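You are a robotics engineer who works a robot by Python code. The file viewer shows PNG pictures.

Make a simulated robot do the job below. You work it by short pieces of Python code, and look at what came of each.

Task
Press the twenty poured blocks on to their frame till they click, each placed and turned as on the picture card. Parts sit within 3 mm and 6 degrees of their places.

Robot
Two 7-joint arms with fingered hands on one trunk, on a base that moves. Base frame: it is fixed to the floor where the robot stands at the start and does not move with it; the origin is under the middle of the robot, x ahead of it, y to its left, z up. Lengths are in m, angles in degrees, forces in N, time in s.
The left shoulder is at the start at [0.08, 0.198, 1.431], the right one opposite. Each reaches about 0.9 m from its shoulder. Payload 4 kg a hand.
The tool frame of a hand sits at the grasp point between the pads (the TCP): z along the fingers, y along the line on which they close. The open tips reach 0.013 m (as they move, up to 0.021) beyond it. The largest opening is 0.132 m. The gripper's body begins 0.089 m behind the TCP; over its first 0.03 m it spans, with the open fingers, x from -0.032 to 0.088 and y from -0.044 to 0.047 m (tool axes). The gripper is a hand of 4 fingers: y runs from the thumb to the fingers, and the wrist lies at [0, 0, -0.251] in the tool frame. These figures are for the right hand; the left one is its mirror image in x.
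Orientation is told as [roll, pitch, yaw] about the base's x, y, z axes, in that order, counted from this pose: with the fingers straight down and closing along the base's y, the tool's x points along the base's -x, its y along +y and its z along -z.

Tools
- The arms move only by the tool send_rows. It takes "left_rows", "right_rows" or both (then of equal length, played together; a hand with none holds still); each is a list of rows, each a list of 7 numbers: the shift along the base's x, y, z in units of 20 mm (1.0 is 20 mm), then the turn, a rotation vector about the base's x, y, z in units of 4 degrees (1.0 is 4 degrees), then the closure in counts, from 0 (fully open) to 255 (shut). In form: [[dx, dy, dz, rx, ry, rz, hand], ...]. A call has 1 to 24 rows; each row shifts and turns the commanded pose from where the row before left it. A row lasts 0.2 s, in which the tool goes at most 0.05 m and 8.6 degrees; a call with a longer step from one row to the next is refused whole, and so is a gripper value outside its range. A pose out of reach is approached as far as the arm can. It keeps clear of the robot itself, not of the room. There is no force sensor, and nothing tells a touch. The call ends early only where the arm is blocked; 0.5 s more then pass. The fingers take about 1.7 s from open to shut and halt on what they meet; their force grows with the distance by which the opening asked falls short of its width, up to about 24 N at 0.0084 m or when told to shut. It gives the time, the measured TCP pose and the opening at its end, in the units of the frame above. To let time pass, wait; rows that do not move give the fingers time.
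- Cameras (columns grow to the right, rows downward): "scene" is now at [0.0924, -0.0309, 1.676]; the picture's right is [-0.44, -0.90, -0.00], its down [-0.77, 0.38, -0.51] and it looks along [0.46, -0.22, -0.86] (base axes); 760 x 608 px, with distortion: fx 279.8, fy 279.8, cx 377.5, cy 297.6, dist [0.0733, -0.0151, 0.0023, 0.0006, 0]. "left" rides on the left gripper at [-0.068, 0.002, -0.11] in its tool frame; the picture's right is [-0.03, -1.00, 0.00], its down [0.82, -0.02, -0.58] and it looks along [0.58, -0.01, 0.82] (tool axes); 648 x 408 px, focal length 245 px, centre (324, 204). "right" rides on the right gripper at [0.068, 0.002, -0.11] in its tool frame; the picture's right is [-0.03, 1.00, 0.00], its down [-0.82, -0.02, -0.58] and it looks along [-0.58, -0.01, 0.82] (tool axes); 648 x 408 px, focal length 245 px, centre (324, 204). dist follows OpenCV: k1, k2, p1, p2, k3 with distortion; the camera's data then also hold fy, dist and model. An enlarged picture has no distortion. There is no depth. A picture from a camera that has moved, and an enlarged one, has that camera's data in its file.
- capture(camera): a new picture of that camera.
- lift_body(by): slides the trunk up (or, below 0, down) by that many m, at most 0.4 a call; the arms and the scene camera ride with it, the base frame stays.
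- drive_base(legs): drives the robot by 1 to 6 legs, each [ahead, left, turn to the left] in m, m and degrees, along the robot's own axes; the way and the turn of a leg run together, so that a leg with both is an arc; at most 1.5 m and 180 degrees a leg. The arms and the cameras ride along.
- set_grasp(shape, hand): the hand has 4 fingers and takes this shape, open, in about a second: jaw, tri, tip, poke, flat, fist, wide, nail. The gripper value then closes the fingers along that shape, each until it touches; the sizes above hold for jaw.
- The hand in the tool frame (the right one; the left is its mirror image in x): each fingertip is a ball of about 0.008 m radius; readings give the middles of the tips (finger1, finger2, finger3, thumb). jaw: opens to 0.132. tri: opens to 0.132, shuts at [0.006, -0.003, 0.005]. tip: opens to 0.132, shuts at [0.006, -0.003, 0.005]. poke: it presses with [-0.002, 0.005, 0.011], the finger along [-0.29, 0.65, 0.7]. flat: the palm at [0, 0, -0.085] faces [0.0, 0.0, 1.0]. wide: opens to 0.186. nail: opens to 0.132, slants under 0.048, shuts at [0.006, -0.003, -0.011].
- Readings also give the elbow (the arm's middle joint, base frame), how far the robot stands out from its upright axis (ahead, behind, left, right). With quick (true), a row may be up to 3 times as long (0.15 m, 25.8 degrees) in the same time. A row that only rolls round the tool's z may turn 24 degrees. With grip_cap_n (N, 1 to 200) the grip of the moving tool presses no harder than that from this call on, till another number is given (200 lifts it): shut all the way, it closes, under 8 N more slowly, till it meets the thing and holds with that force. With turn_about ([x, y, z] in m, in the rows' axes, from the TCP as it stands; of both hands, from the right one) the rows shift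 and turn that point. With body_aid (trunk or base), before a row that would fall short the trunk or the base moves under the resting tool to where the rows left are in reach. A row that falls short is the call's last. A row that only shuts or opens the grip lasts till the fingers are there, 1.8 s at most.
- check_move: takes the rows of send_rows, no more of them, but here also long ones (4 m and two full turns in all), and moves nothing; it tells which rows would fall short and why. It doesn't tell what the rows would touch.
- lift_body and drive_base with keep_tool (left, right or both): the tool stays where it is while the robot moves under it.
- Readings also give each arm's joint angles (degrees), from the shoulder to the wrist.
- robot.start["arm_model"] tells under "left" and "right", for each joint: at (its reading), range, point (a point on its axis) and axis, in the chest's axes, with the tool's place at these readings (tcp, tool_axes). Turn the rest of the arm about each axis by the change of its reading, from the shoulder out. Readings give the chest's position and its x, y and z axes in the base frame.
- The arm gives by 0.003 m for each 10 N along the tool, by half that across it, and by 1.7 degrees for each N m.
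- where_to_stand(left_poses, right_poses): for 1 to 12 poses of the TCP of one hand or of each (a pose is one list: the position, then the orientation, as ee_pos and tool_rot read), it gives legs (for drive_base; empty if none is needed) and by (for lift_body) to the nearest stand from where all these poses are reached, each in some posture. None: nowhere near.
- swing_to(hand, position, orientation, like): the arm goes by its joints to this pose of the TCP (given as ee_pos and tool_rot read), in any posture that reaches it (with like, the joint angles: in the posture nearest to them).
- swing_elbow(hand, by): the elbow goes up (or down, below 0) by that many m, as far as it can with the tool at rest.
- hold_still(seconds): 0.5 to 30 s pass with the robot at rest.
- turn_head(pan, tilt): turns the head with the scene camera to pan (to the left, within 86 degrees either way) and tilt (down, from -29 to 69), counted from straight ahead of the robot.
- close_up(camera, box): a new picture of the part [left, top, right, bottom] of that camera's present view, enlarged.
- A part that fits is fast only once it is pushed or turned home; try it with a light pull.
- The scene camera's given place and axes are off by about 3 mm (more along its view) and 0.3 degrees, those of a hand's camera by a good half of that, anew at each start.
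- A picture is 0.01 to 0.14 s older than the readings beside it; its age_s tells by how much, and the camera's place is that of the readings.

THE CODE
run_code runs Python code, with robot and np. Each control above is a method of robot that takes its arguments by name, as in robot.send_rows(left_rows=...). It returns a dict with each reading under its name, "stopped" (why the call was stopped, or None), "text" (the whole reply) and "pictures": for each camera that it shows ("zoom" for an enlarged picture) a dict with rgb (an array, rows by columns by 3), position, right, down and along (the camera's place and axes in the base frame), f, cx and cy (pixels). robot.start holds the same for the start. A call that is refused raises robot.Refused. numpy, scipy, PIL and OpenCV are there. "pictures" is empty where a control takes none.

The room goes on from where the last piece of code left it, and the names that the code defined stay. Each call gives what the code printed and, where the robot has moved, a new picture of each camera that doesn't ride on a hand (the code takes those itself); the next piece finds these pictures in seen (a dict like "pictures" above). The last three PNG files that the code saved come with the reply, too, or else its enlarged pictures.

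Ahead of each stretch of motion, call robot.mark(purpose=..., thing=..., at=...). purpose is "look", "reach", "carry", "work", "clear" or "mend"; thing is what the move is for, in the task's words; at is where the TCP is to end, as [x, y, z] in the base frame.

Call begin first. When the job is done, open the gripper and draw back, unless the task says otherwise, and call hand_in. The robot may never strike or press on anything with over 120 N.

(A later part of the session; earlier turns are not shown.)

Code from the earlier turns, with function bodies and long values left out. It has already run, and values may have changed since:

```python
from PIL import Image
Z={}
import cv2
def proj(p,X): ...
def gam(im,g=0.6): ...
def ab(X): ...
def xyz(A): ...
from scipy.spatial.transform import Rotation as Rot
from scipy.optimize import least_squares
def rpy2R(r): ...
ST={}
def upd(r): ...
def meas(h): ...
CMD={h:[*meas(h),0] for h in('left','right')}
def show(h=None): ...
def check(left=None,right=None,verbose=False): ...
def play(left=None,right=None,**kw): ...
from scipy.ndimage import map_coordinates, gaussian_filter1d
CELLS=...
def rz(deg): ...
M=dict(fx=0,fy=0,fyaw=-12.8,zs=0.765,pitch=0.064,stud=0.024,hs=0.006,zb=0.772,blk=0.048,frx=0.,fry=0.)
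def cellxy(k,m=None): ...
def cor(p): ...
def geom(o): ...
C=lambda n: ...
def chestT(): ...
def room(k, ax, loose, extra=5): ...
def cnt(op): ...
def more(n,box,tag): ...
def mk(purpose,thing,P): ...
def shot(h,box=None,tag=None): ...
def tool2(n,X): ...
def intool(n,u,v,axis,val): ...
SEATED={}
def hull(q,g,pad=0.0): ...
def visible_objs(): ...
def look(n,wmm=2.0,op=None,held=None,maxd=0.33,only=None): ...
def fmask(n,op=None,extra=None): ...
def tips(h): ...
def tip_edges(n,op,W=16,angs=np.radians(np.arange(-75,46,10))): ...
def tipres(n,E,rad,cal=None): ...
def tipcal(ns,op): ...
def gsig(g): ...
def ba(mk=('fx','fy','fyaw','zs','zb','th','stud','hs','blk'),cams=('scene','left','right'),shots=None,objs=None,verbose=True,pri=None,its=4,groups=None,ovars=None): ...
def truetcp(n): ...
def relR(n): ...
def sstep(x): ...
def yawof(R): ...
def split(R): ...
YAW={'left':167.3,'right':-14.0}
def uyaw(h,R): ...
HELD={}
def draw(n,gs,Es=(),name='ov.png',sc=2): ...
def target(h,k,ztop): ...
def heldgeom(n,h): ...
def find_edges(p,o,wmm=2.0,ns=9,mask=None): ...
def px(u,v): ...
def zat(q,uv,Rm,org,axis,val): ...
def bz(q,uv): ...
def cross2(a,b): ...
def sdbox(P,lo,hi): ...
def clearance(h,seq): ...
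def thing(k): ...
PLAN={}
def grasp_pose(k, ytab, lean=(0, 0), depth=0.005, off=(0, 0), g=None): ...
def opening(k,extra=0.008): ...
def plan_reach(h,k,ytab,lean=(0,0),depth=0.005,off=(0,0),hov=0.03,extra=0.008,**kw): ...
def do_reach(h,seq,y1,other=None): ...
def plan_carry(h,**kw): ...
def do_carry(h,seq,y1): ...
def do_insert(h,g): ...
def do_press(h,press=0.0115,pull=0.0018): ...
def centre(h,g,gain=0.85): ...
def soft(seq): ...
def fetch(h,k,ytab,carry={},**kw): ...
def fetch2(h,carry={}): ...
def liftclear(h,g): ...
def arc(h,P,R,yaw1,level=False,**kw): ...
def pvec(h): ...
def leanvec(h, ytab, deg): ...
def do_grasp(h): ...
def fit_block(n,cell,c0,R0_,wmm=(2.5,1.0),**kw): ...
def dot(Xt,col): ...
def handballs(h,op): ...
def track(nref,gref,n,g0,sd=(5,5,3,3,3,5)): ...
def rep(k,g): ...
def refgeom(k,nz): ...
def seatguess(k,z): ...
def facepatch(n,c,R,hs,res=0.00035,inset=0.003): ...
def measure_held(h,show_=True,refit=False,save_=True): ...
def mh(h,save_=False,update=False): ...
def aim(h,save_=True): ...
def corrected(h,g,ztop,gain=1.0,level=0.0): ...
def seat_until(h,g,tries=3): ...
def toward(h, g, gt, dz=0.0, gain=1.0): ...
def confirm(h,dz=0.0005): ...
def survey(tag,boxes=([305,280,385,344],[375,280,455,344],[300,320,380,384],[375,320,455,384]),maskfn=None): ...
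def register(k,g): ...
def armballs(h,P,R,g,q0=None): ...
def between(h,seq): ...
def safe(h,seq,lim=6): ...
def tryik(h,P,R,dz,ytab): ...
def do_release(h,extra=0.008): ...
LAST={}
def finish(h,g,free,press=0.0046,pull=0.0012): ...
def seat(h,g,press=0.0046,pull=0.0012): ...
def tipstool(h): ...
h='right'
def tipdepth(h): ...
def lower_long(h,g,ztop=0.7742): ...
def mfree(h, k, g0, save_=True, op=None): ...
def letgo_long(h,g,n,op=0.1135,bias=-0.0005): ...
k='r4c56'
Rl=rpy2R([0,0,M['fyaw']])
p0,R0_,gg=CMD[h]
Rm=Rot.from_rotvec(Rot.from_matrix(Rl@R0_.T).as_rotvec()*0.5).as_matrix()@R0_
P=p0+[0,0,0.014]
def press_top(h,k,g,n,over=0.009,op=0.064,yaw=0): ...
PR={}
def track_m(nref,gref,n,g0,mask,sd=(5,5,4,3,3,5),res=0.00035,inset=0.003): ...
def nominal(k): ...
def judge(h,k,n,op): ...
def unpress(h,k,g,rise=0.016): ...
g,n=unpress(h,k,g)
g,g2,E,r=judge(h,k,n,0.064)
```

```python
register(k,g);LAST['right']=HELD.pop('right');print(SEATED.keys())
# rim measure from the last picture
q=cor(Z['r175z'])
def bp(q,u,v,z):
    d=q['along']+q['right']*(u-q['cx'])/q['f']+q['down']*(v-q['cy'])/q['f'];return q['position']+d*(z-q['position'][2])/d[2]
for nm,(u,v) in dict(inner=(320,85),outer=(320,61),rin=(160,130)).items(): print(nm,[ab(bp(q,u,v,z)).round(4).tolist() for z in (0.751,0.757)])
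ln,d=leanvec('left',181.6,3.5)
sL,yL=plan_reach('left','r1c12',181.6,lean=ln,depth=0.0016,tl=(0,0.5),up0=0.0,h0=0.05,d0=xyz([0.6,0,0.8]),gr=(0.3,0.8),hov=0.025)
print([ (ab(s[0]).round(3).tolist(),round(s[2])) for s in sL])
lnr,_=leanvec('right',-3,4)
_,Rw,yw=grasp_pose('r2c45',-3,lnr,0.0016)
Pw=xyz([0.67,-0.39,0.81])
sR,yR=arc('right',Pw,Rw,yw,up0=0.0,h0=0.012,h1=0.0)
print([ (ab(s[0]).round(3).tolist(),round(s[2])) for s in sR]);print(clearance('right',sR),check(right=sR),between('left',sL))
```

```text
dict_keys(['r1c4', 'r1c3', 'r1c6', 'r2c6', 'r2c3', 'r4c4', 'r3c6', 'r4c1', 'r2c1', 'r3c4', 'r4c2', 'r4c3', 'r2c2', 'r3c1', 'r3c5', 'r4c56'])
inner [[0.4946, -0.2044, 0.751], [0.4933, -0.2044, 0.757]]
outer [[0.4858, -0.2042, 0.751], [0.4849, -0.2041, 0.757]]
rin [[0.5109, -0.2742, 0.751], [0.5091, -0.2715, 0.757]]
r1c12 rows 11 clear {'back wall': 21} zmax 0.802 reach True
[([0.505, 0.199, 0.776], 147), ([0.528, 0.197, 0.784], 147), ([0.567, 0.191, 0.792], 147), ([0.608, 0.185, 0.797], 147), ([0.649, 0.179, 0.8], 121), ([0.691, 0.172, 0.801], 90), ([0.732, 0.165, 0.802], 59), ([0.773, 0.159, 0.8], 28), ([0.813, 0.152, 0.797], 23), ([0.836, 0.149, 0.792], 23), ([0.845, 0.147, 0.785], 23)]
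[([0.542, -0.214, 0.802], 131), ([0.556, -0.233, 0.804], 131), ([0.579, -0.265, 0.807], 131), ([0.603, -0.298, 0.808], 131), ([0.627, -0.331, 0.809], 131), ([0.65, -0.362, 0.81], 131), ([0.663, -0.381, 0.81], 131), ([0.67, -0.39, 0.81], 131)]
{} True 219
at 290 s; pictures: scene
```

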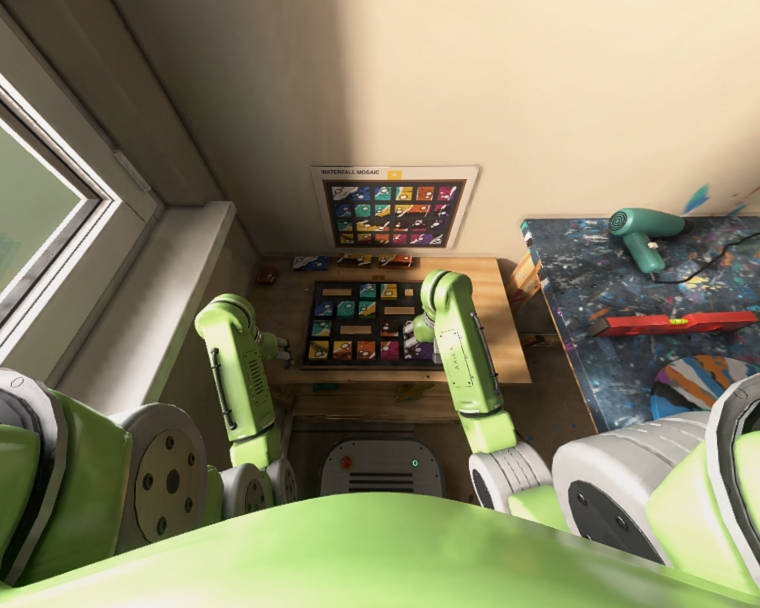

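```python
h='left';safe(h,sL);do_reach(h,soft(sL),yL,other={'right':sR});YAW['right']=yR
print(aim(h));show();tips(h)
```

```text
other arm 219
l176 r1c12 refs 3 grp [-0.5 -0.3  0.1] block shift [0.01 0.02 0.01 0.02] inl 0.99 of 111 tcp-cmd [-0.6  1.1  1.6] yaw err 0.32
True
left ab [0.8439 0.1489 0.7862] rot [-0.1, 3.6, 169.1] err mm [-0.3  1.8  0.7] deg [ 0.08 -0.12  0.29] gap 0.1213 q [3.1, 56.7, -8.9, 43.7, 145.9, 106.4, 54.8]
right ab [ 0.669 -0.389  0.812] rot [0.1, -3.7, -15.6] err mm [-0.7  1.1  2. ] deg [0.19 0.26 0.05] gap 0.0636 q [14.5, -5.6, 52.6, 62.9, 131.0, 134.9, 28.7]
t 293.3 stopped None chest [0.1324, -0.1165, 1.2459]
tips [[-18.2, 69.8, 4.4], [18.0, 67.9, 5.1], [17.7, -67.7, 5.8], [-18.2, -67.7, 4.5]]
at 293 s; pictures: scene, ov0.png
```

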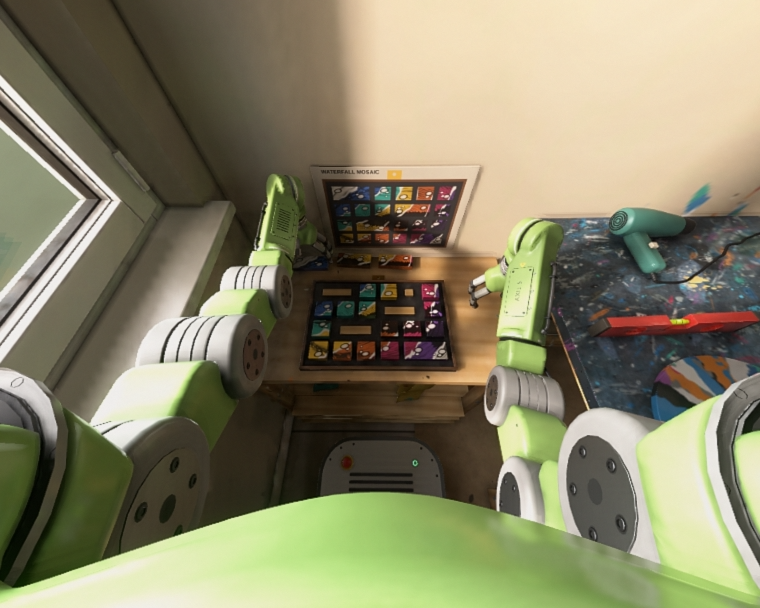

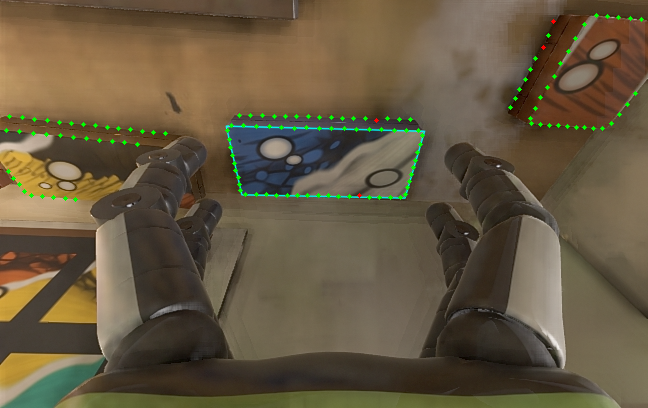

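```python
pl=PLAN[h];pl['P'][:2]=pl['Ptrue'][:2]+(pl['P']-pl['Ptrue'])[:2]*0.7
do_grasp(h);tips(h);print(tipdepth(h))
seq,y1=plan_carry(h,level=True,rot=(0.15,0.95),up0=0.016,h0=0.035)
print([ (ab(s[0]).round(3).tolist()) for s in seq])
safe(h,seq)
```

```text
gap 0.1076 read-cmd [-0.8  0.6  1.5]
l177 refs 2 in hand [ 1.  -0.2  3.5] moved by [ 0.9  0.2 -0.   0.3] inl 0.97
tips [[-18.6, 59.9, 6.5], [17.4, 59.8, 5.9], [18.0, -62.2, 5.2], [-18.0, -62.5, 6.5]]
[[-19.7 -60.   -4.2]
 [ 16.2 -60.1  -1.4]
 [ 17.4  61.9  -0.7]
 [-18.4  62.4  -4.2]]
carry rows 7 yaw 182 -> 180 clear {'back wall': 20} zmax 0.806 reach True
[[0.845, 0.147, 0.771], [0.835, 0.139, 0.79], [0.805, 0.114, 0.802], [0.773, 0.088, 0.806], [0.741, 0.063, 0.804], [0.725, 0.05, 0.795], [0.725, 0.05, 0.783]]
other arm 278
at 296 s; pictures: scene, ov0.png
```

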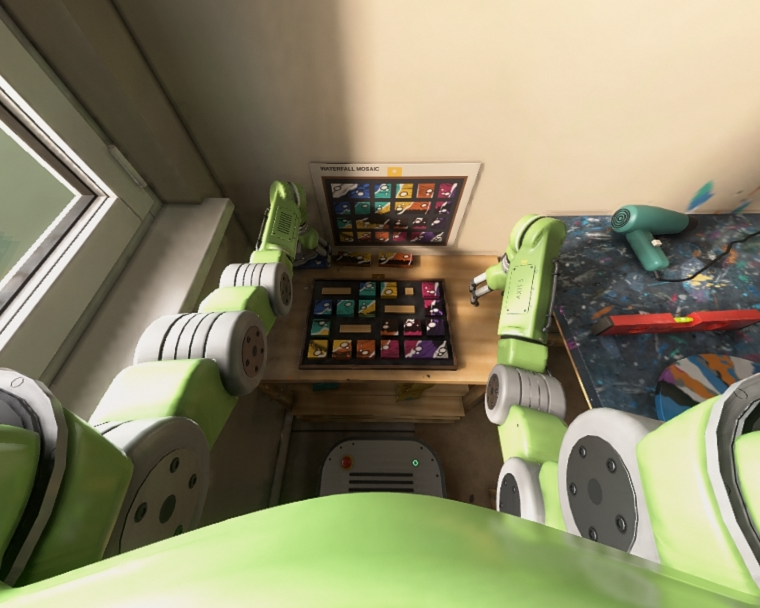

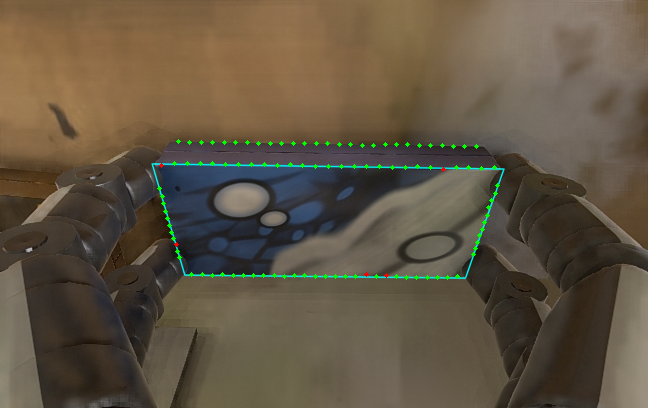

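```python
def tipover(n,T=None,name='ov0.png',sc=3,r=0.008):
    p0=Z[n];q=cor(p0);p,R=truetcp(p0['grp']);T=p0['tips'] if T is None else T
    im=cv2.resize(gam(p0['rgb'],0.55),None,fx=sc,fy=sc,interpolation=cv2.INTER_CUBIC)
    for t in T:
        X=p+R@t;v=X-q['position'];D=np.linalg.norm(v);v/=D;e1=np.cross(v,q['down']);e1/=np.linalg.norm(e1);e2=np.cross(v,e1)
        a=np.linspace(0,2*np.pi,28,endpoint=False);rr=r*D/np.sqrt(D*D-r*r);uv=proj(q,X+rr*(np.cos(a)[:,None]*e1+np.sin(a)[:,None]*e2))
        for u in uv: cv2.circle(im,(int((u[0]+.5)*sc),int((u[1]+.5)*sc)),1,(0,255,255),-1)
    return im
Tn=lambda y,z=0.005:np.array([[sx*0.018,sy*y,z] for sx in(1,-1) for sy in(1,-1)])
a_=tipover('l176z',Tn(0.068));b_=tipover('r168z',Tn(0.068))
Image.fromarray(np.vstack([a_[500:1150],b_[500:1150]])).save('ov0.png')
c_=tipover('l177z');Image.fromarray(c_[350:1000]).save('ov1.png')
show('left')
```

```text
left ab [0.8442 0.1469 0.7604] rot [-0.1, 3.5, 168.6] err mm [-0.8  0.6  1.5] deg [ 0.1  -0.02  0.09] gap 0.1076 q [3.1, 58.5, -10.7, 39.5, 148.6, 100.6, 57.1]
t 295.7 stopped None chest [0.1336, -0.1163, 1.2385]
at 296 s; pictures: ov0.png, ov1.png
```

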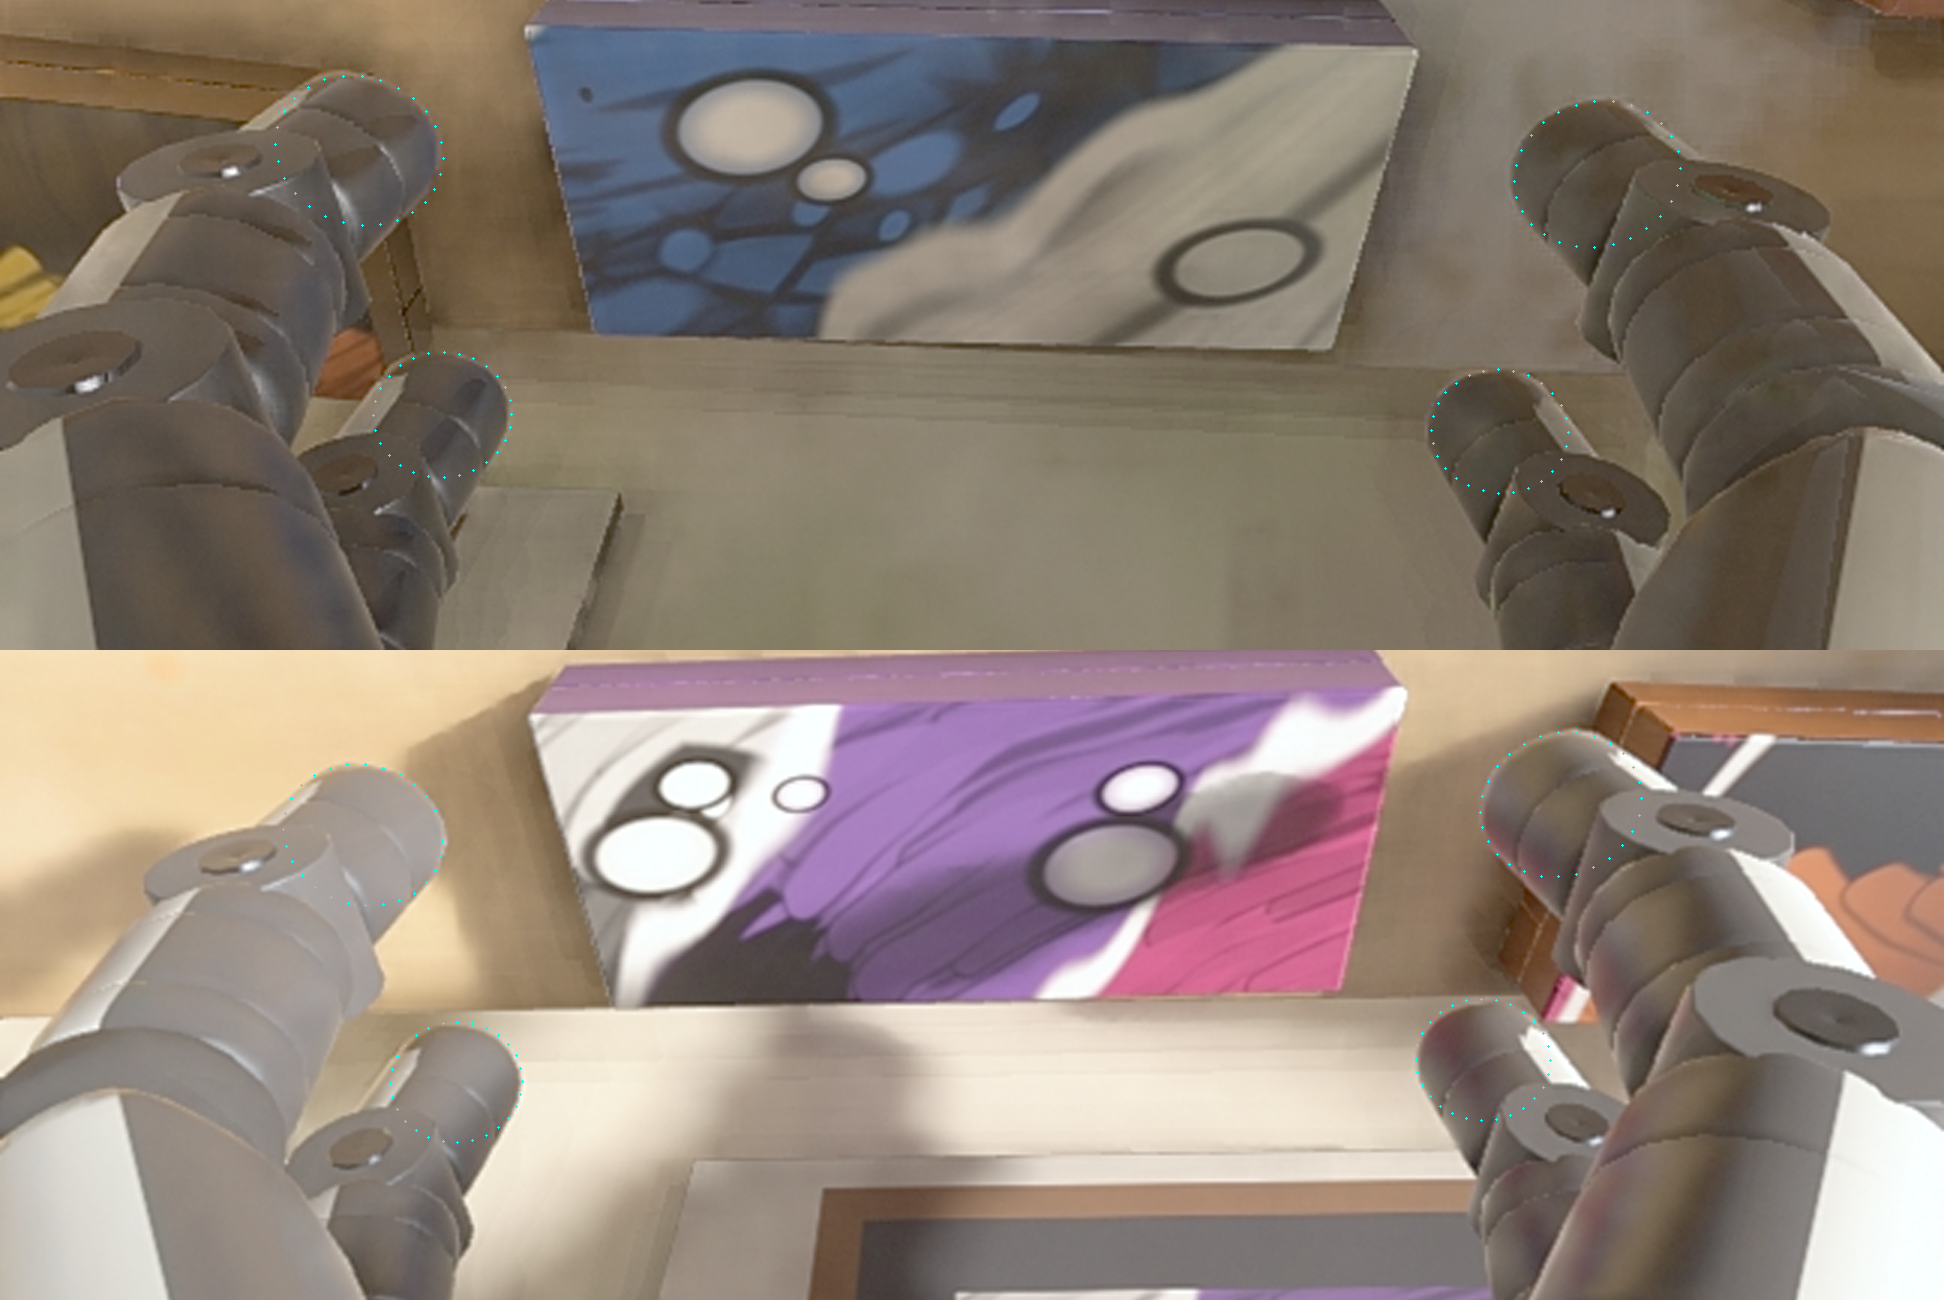

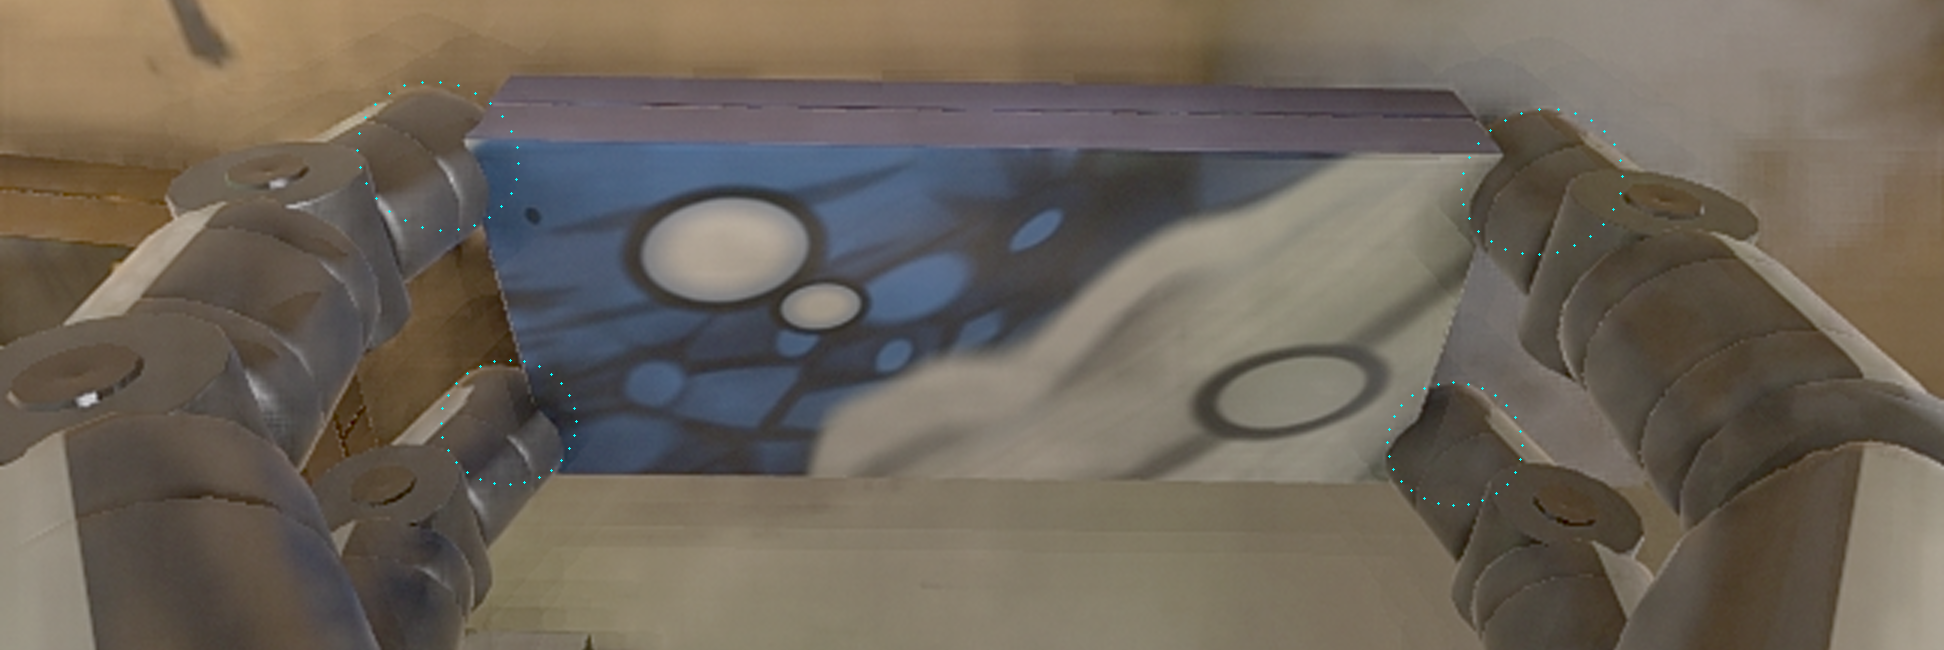

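```python
c_=tipover('r173z',Tn(0.06475));Image.fromarray(c_[350:1000]).save('ov0.png')
do_carry(h,soft(seq),y1)
g,n=mh(h,save_=True,update=True);show(h)
```

```text
l178 refs 7 inl 0.96 match 0.96 tcp-cmd [-0.9 -0.   2.7] ab [-0.76 -0.2 ] z 782.23 tilt(a,b axes) [ 0.16 -0.91] yaw 0.22 in hand [ 1.1 -0.2  4. ]
left ab [0.7237 0.0501 0.7859] rot [0.0, 3.5, 167.2] err mm [-1.1  0.1  2.5] deg [ 0.   -0.    0.27] gap 0.1084 q [-7.7, 24.1, 5.2, 82.9, 125.7, 139.3, 43.8]
t 298.2 stopped None chest [0.1332, -0.1164, 1.2385]
at 298 s; pictures: scene, ov0.png, ov1.png, ov2.png
```

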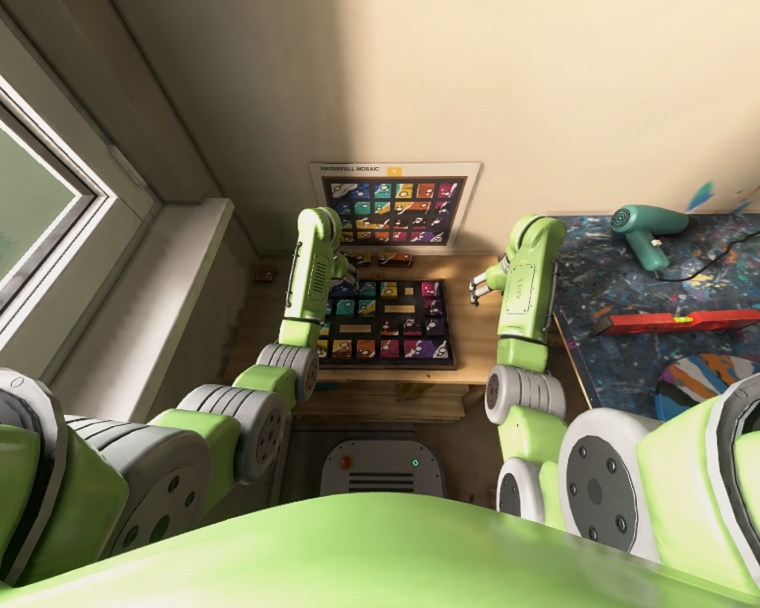

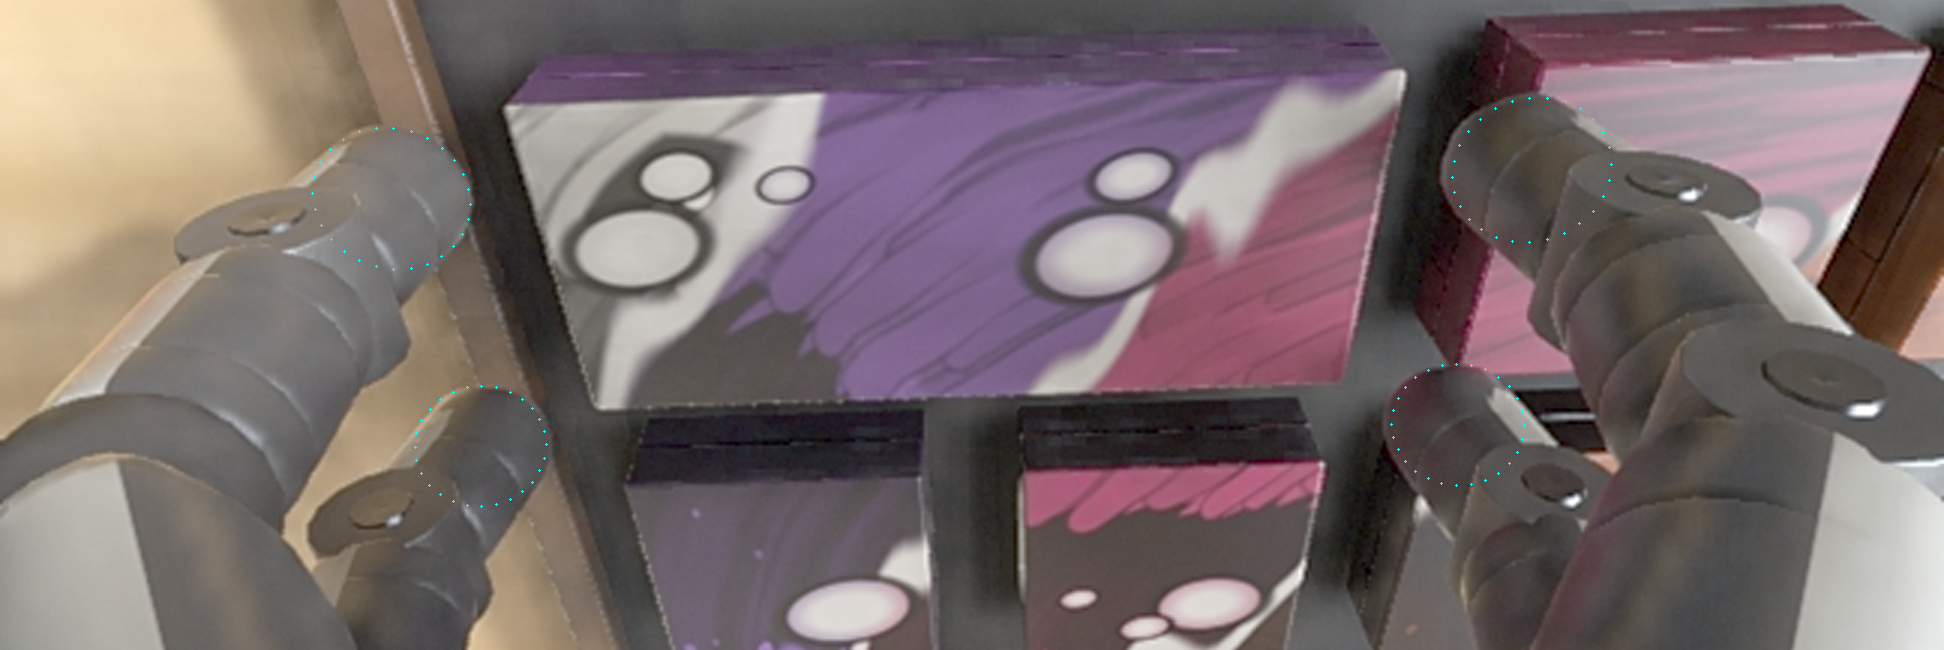

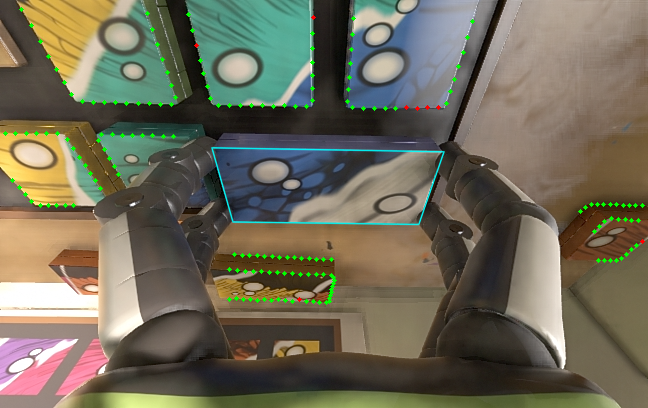

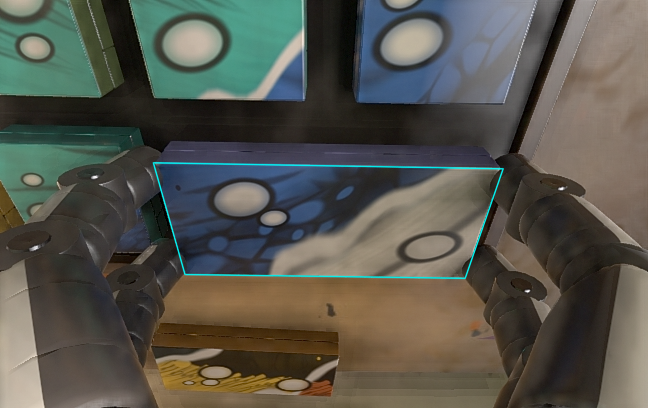

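```python
k='r1c12'
g,n=lower_long(h,g,0.7745)
```

```text
l179 refs 8 inl 0.90 match 0.96 tcp-cmd [-1.3 -0.1  1.5] ab [-0.47 -0.16] z 773.31 tilt(a,b axes) [ 0.09 -0.33] yaw 0.20 in hand [ 1.1 -0.2  4. ]
[[-18.8 -61.9  -2.6]
 [ 16.1 -60.   -1. ]
 [ 17.1  62.   -0.5]
 [-18.8  62.4  -3.5]]
at 299 s; pictures: scene, ov1.png, ov2.png
```

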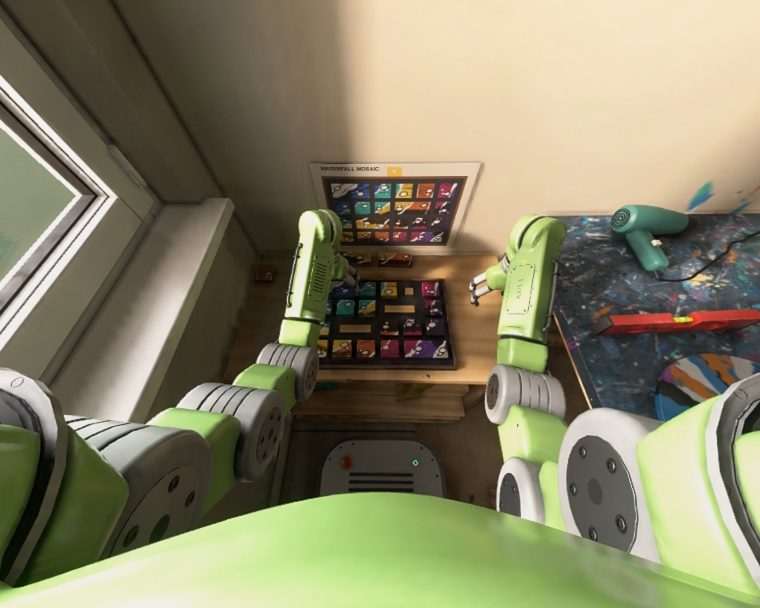

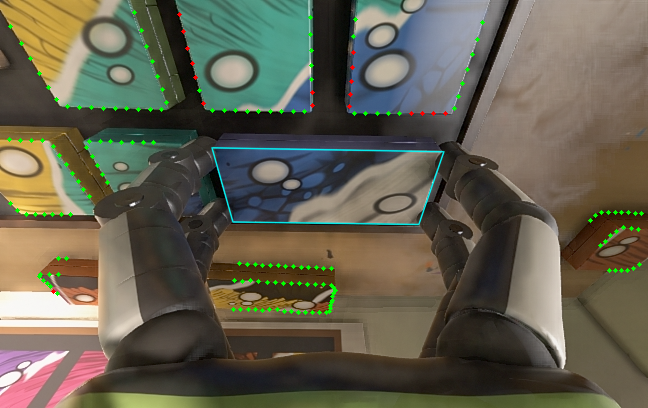

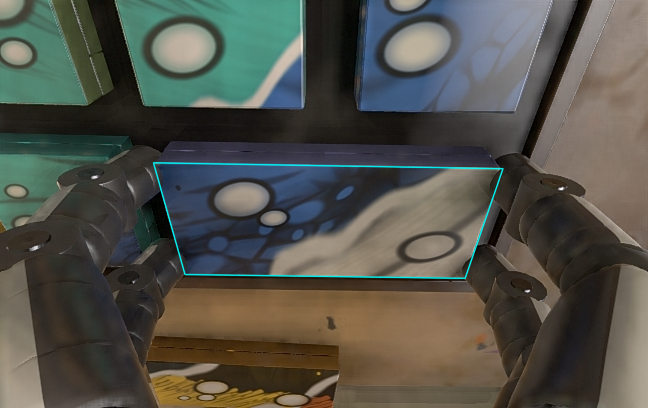

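```python
def drop_long(h,g,n,op=0.1132,bias=0.0,zrel=0.7748,rise=0.013):
    k=HELD[h]['k'];p,R=truetcp(n);mid=p+R[:,2]*0.005;db=bias-ab(mid-cellxy(k))[1];p0,R0_,_=CMD[h];gg=cnt(op)
    P=p0+xyz([0,db,max(0,zrel-g[0][2])]);mk('clear',thing(k),P+[0,0,rise]);print('shift b %.2f'%(db*1000))
    Rl=rpy2R([0,0,split(R0_)[1]]);Rm=Rot.from_rotvec(Rot.from_matrix(Rl@R0_.T).as_rotvec()*0.5).as_matrix()@R0_
    play(**{h:[(P,R0_,gg),(P,R0_,gg),(P+[0,0,0.0025],R0_,gg),(P+[0,0,0.008],R0_,gg),(P+[0,0,rise],Rm,gg)]})
    g,n=mfree(h,k,nominal(k),op=op);judge(h,k,n,op);return g,n
g,n=drop_long(h,g,n,bias=0.0007)
```

```text
shift b 1.04
l180 refs 7 match 0.97 tcp-cmd [-0.1  0.9  3.7] tcp vs cell [ -0.9   1.9 793.9] ab [-0.42 -0.34] z 770.43 tilt(a,b axes) [ 0.15 -0.2 ] yaw -0.42
l180 texture match 0.97 part 1.00 ab [-0.42 -0.34] z 770.43 tilt(a,b axes) [ 0.15 -0.2 ] yaw -0.42
l180 edges inl 1.00 of 111 ab [-0.52 -0.31] z 770.75 tilt(a,b axes) [-0.03 -0.12] yaw -0.43
at 301 s; pictures: scene, ov1.png, ov2.png
```

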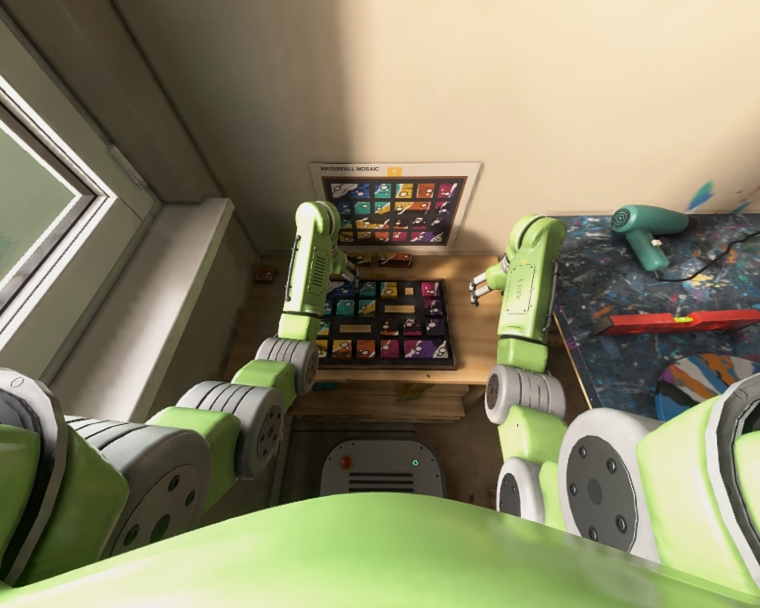

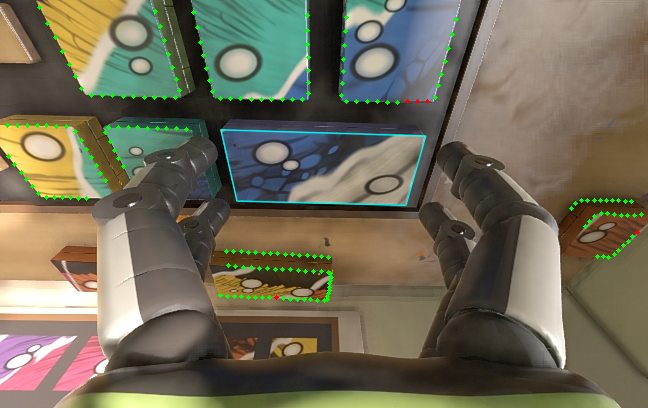

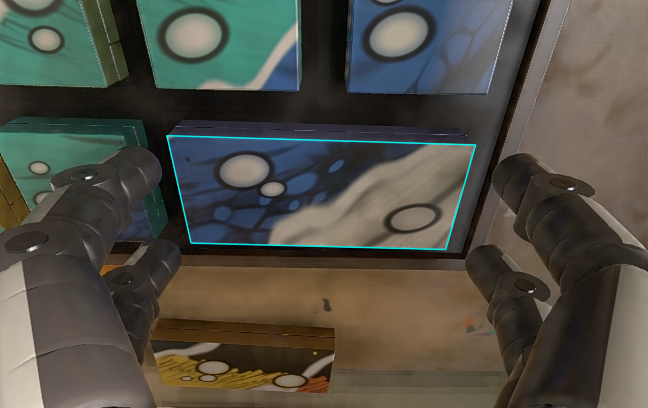

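```python
def press_long(h,k,n,yaw,over=0.008,op=0.064,rise=0.016,ez=None):
    p,R=truetcp(n);e=p-CMD[h][0];p0,R0_,g0=CMD[h]
    if ez is not None: e[2]=ez
    Rl=rpy2R([0,0,M['fyaw']+yaw]);Rl=Rot.from_rotvec(Rot.from_matrix(R0_@R.T).as_rotvec()*0.7).as_matrix()@Rl
    c=cellxy(k)-e*0.7;c[2]=M['zseat']+0.013-e[2];gg=cnt(op);mk('work',thing(k),c);top=np.r_[c[:2],p0[2]]
    seq=[(top,Rl,gg),(top,Rl,gg),(top+(c-top)*0.3,Rl,gg),(top+(c-top)*0.75,Rl,gg)]+[(c-[0,0,over*s],Rl,gg) for s in (0,0.4,0.8,1,1)]
    play(**{h:seq});print('pressed: reading-cmd z %.1f'%((meas(h)[0]-CMD[h][0])[2]*1000));mk('clear',thing(k),c+[0,0,rise])
    play(**{h:[(c-[0,0,over*s],Rl,gg) for s in (0.6,0.2,-0.3)]+[(c+[0,0,rise*s],Rl,gg) for s in (0.6,1.0)]})
    g,n=mfree(h,k,nominal(k),op=op);g,g2,E,r=judge(h,k,n,op);draw(n+'z',[g2],[(E,r)],'ov2.png',sc=1);return g,n
g,n=press_long(h,k,n,180,over=0.008,ez=0.002)
```

```text
pressed: reading-cmd z 11.9
l181 refs 8 match 0.85 tcp-cmd [-1.1  0.1  1.6] tcp vs cell [ -0.8  -0.8 797.6] ab [-0.02 -0.13] z 768.65 tilt(a,b axes) [ 0.17 -0.89] yaw -0.49
l181 texture match 0.96 part 0.73 ab [-0.38 -0.11] z 769.29 tilt(a,b axes) [ 0.21 -0.27] yaw -0.39
l181 edges inl 1.00 of 78 ab [-0.51 -0.01] z 769.74 tilt(a,b axes) [-0.29 -0.11] yaw -0.59
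at 305 s; pictures: scene, ov1.png, ov2.png
```

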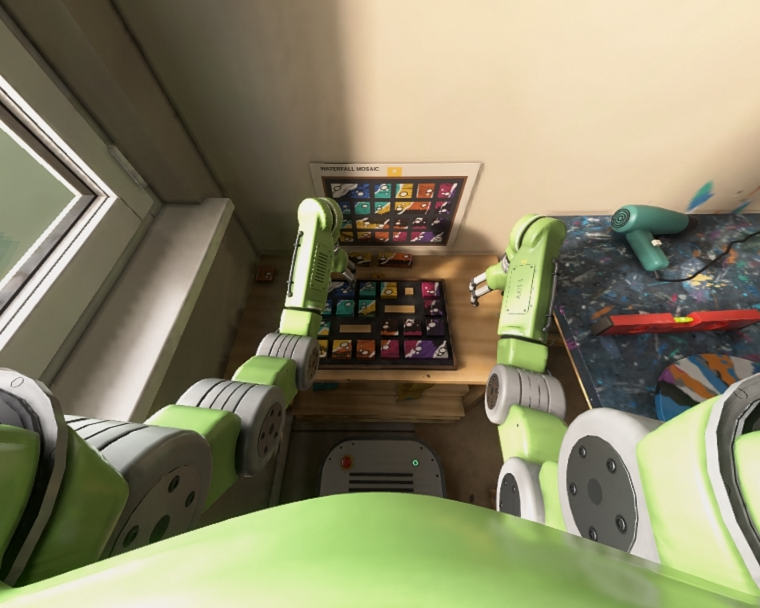

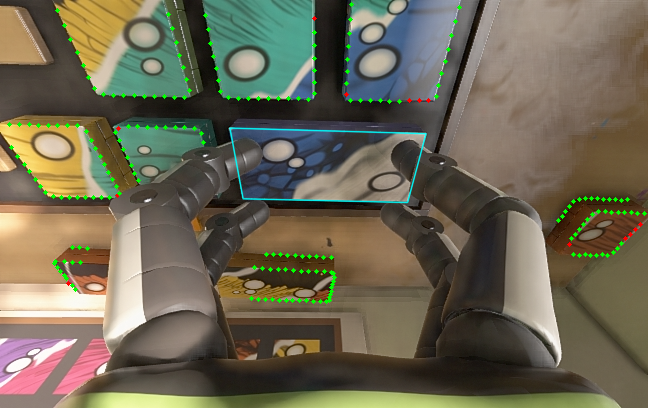

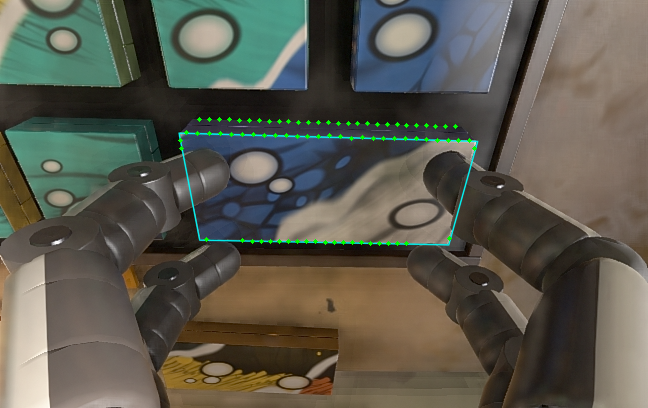

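```python
def relmove(n0,n1,ks,op0,op1,g0s={},res=0.00035,inset=0.003):
    m0=cv2.dilate(fmask(n0,op0),np.ones((13,13),np.uint8));m1=cv2.dilate(fmask(n1,op1),np.ones((13,13),np.uint8))
    for m in(m0,m1): m[:6]=1;m[-6:]=1;m[:,:6]=1;m[:,-6:]=1
    for k2 in ks:
        g0=g0s.get(k2,nominal(k2));hs=g0[2];T=facepatch(n0,g0[0],g0[1],hs)
        w=int(2*(hs[1]-inset)/res);h_=int(2*(hs[0]-inset)/res);ly=-(np.arange(w)-(w-1)/2)*res;lx=-(np.arange(h_)-(h_-1)/2)*res;LY,LX=np.meshgrid(ly,lx);X=np.stack([LX,LY,0*LX],-1)@g0[1].T+g0[0];W=np.ones(LX.shape,bool)
        for nn,m in((n0,m0),(n1,m1)):
            uv=proj(cor(Z[nn]),X);W&=map_coordinates(m.astype(float),[uv[...,1],uv[...,0]],order=0,mode='constant',cval=1)<0.5
        if W.mean()<0.15: print(k2,'hidden');continue
        def f(x): return np.r_[((facepatch(n1,g0[0]+x[:3]*1e-3,rz(x[3])@g0[1],hs)-T)*W[...,None])[::2,::2].ravel()*0.12,x*0.05]
        s=least_squares(f,np.zeros(4),jac=lambda x:np.stack([(f(x+e*0.02)-f(x-e*0.02))/0.04 for e in np.eye(4)],1),max_nfev=15,xtol=1e-3)
        I=facepatch(n1,g0[0]+s.x[:3]*1e-3,rz(s.x[3])@g0[1],hs);print(k2,'moved ab z',ab(s.x[:3]).round(2),'yaw %.2f part %.2f match %.2f'%(s.x[3],W.mean(),np.corrcoef(I[W].ravel(),T[W].ravel())[0,1]))
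relmove('l180z','l181z',['r1c12','r2c1','r2c2','r2c3','r1c3'],0.1132,0.064)
relmove('l180','l181',['r1c12','r2c1','r2c2','r2c3','r1c3','r1c4'],0.1132,0.064)
print()
relmove('r173z','r175z',['r4c56','r4c4','r3c5','r3c6'],0.1135,0.064)
print('before/after letting go of r1c12');relmove('l178','l181',['r2c1','r2c2','r2c3','r1c3','r1c4'],0.108,0.064)
```

```text
r1c12 moved ab z [-0.01  0.27 -1.18] yaw 0.01 part 0.75 match 0.97
r2c1 moved ab z [-0.02  0.02 -0.01] yaw 0.03 part 0.53 match 0.99
r2c2 moved ab z [-0.03  0.04 -0.02] yaw -0.01 part 0.50 match 1.00
r2c3 moved ab z [-0.1   0.11  0.06] yaw -0.23 part 0.28 match 0.99
r1c3 moved ab z [ 0.13 -0.21 -0.15] yaw -0.52 part 0.19 match 0.97
r1c12 moved ab z [ 0.01  0.28 -1.21] yaw 0.00 part 0.70 match 0.98
r2c1 moved ab z [-0.01  0.04 -0.06] yaw -0.02 part 0.85 match 0.99
r2c2 moved ab z [-0.03  0.03 -0.03] yaw -0.04 part 0.81 match 0.99
r2c3 moved ab z [-0.06  0.05  0.03] yaw -0.02 part 0.78 match 0.99
r1c3 moved ab z [-0.11  0.47  0.94] yaw -1.51 part 0.16 match 0.96
r1c4 moved ab z [-0.11  0.08  0.08] yaw 0.02 part 0.95 match 1.00

r4c56 moved ab z [-0.    0.38 -1.04] yaw -0.10 part 0.75 match 0.98
r4c4 moved ab z [-0.07  0.05  0.07] yaw -0.06 part 0.20 match 0.97
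r3c5 moved ab z [ 0.15  0.02 -0.17] yaw 0.01 part 0.81 match 1.00
r3c6 moved ab z [ 0.08 -0.08 -0.07] yaw -0.01 part 0.82 match 0.99
before/after letting go of r1c12
r2c1 moved ab z [-0.05  0.04 -0.11] yaw -0.01 part 0.86 match 0.99
r2c2 moved ab z [-0.07  0.01 -0.1 ] yaw 0.00 part 0.82 match 0.99
r2c3 moved ab z [-0.09  0.04 -0.04] yaw 0.00 part 0.79 match 1.00
r1c3 hidden
r1c4 moved ab z [-0.15  0.08  0.03] yaw 0.02 part 0.88 match 1.00
at 305 s; pictures: none, as the robot has not moved
```

```python
register(k,g);LAST['left']=HELD.pop('left')
t_,Rc=chestT();print(ab(t_),ST['trunk travel left (down, up)'])
def poses():
    out={}
    ln,d=leanvec('left',269.5,12.5);P,R,y=grasp_pose('r1c5',269.5,ln,0.0045,d*0.002);out['r1c5 pick']=('left',P,R,269.5)
    c=geom('r1c5')[0];dR=rz(0.5);out['r1c5 place']=('left',cellxy('r1c5')+[0,0,0.769-0.005]+dR@(P-c),dR@R,270)
    ln,d=leanvec('left',176.3,4.5);P,R,y=grasp_pose('r3c23',176.3,ln,0.0016,d*0.001);out['r3c23 pick']=('left',P,R,176.3)
    c=geom('r3c23')[0];dR=rz(-176.3);out['r3c23 place']=('left',cellxy('r3c23')+[0,0,0.775]+dR@(P-c),dR@R,0)
    ln,d=leanvec('right',-3,4);P,R,y=grasp_pose('r2c45',-3,ln,0.0016,d*0.001);out['r2c45 pick']=('right',P,R,-3)
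    c=geom('r2c45')[0];dR=rz(3);out['r2c45 place']=('right',cellxy('r2c45')+[0,0,0.775]+dR@(P-c),dR@R,0)
    return out
PS=poses()
for nm,(hh,P,R,yt) in PS.items():
    print(nm,ab(P).round(3),clearance(hh,[(P,R,cnt(0.056 if 'r1c5' in nm else 0.12))]))
    for dz in (0,-0.04,-0.06,-0.08):
        q,e,er,dd=tryik(hh,P,R,dz,yt);print('   ',dz,'d %.3f e %.1f %.1f'%(dd,e,er),q.round())
```

```text
[ 0.1553 -0.0841  1.238 ] [-0.648, 0.192]
r1c5 pick [0.789 0.279 0.757] {'sill': 8}
    0 d 0.612 e 0.0 0.0 [ 11.  39.  14.  39. 133. 108. 134.]
    -0.04 d 0.598 e 0.0 0.0 [ 11.  36.  20.  42. 128. 117. 128.]
    -0.06 d 0.592 e 0.0 0.0 [ 11.  35.  23.  42. 126. 121. 125.]
    -0.08 d 0.586 e 0.0 0.0 [ 11.  35.  26.  42. 123. 125. 122.]
r1c5 place [ 0.726 -0.177  0.764] {}
    0 d 0.624 e 13.3 3.4 [-34.  55. -12.  50. 129. 121. 169.]
    -0.04 d 0.628 e 1.2 0.3 [-35.  60. -12.  46. 125. 126. 169.]
    -0.06 d 0.625 e 0.0 0.0 [-35.  51.  10.  34. 124. 127. 168.]
    -0.08 d 0.620 e 0.0 0.0 [-35.  50.  13.  35. 121. 132. 165.]
r3c23 pick [0.857 0.004 0.76 ] {'back wall': 12}
    0 d 0.647 e 3.2 1.0 [-10.  70. -12.  19. 155.  84.  72.]
    -0.04 d 0.642 e 0.0 0.0 [-10.  62.  -1.  26. 149.  99.  66.]
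    -0.06 d 0.636 e 0.0 0.0 [-10.  59.   3.  29. 146. 105.  64.]
    -0.08 d 0.631 e 0.0 0.0 [-10.  57.   6.  32. 144. 110.  61.]
r3c23 place [ 0.599 -0.014  0.778] {}
    0 d 0.457 e 0.0 0.0 [ -18.  -10.   49.   70.  120.  149. -133.]
    -0.04 d 0.440 e 0.0 0.0 [ -18.  -15.   64.   62.  115.  155. -137.]
    -0.06 d 0.433 e 0.0 0.0 [ -18.  -17.   72.   57.  113.  157. -139.]
    -0.08 d 0.426 e 0.0 0.0 [ -19.  -19.   79.   51.  112.  158. -140.]
r2c45 pick [ 0.853 -0.134  0.76 ] {'back wall': 14}
    0 d 0.647 e 5.4 1.7 [-14.  70. -12.  19. 155.  84.  83.]
    -0.04 d 0.646 e 0.0 0.0 [-14.  70.  -9.  21. 151.  93.  79.]
    -0.06 d 0.641 e 0.0 0.0 [-14.  63.  -0.  26. 148. 102.  75.]
    -0.08 d 0.636 e 0.0 0.0 [-14.  60.   4.  29. 145. 108.  72.]
r2c45 place [ 0.661 -0.142  0.778] {}
    0 d 0.480 e 0.0 0.0 [-19.   0.  37.  72. 129. 134.  59.]
    -0.04 d 0.464 e 0.0 0.0 [-19.  -2.  46.  70. 123. 143.  52.]
    -0.06 d 0.457 e 0.0 0.0 [-19.  -3.  52.  67. 120. 147.  49.]
    -0.08 d 0.451 e 0.0 0.0 [-19.  -4.  58.  64. 117. 150.  47.]
at 305 s; pictures: none, as the robot has not moved
```

```python
print('elbows',ab(np.array(ST['right_elbow'])).round(3),ab(np.array(ST['left_elbow'])).round(3))
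assert ab(np.array(ST['right_elbow']))[1]>-0.39
ln,d=leanvec('left',269.5,12.5)
mk('reach',thing('r1c5'),PS['r1c5 pick'][1])
r=upd(robot.lift_body(by=-0.075,keep_tool='both'));print(r['stopped']);show()
print('elbows',ab(np.array(ST['right_elbow'])).round(3),ab(np.array(ST['left_elbow'])).round(3))
```

```text
elbows [ 0.362 -0.322  0.987] [0.429 0.081 0.971]
None
left ab [0.7264 0.0505 0.7977] rot [-0.3, 0.0, 167.2] err mm [0.3 0.7 1.7] deg [ 0.23 -0.31  0.35] gap 0.0649 q [-7.6, 28.3, 8.4, 81.2, 105.5, 163.4, 23.3]
right ab [ 0.6689 -0.3893  0.813 ] rot [0.1, -3.7, -15.6] err mm [-0.9  0.9  3. ] deg [0.19 0.26 0.05] gap 0.0636 q [14.5, -5.5, 58.9, 62.5, 122.0, 146.9, 19.8]
t 307.0 stopped None chest [0.1329, -0.1169, 1.1997]
elbows [ 0.37  -0.324  0.963] [0.439 0.079 0.939]
at 307 s; pictures: scene
```

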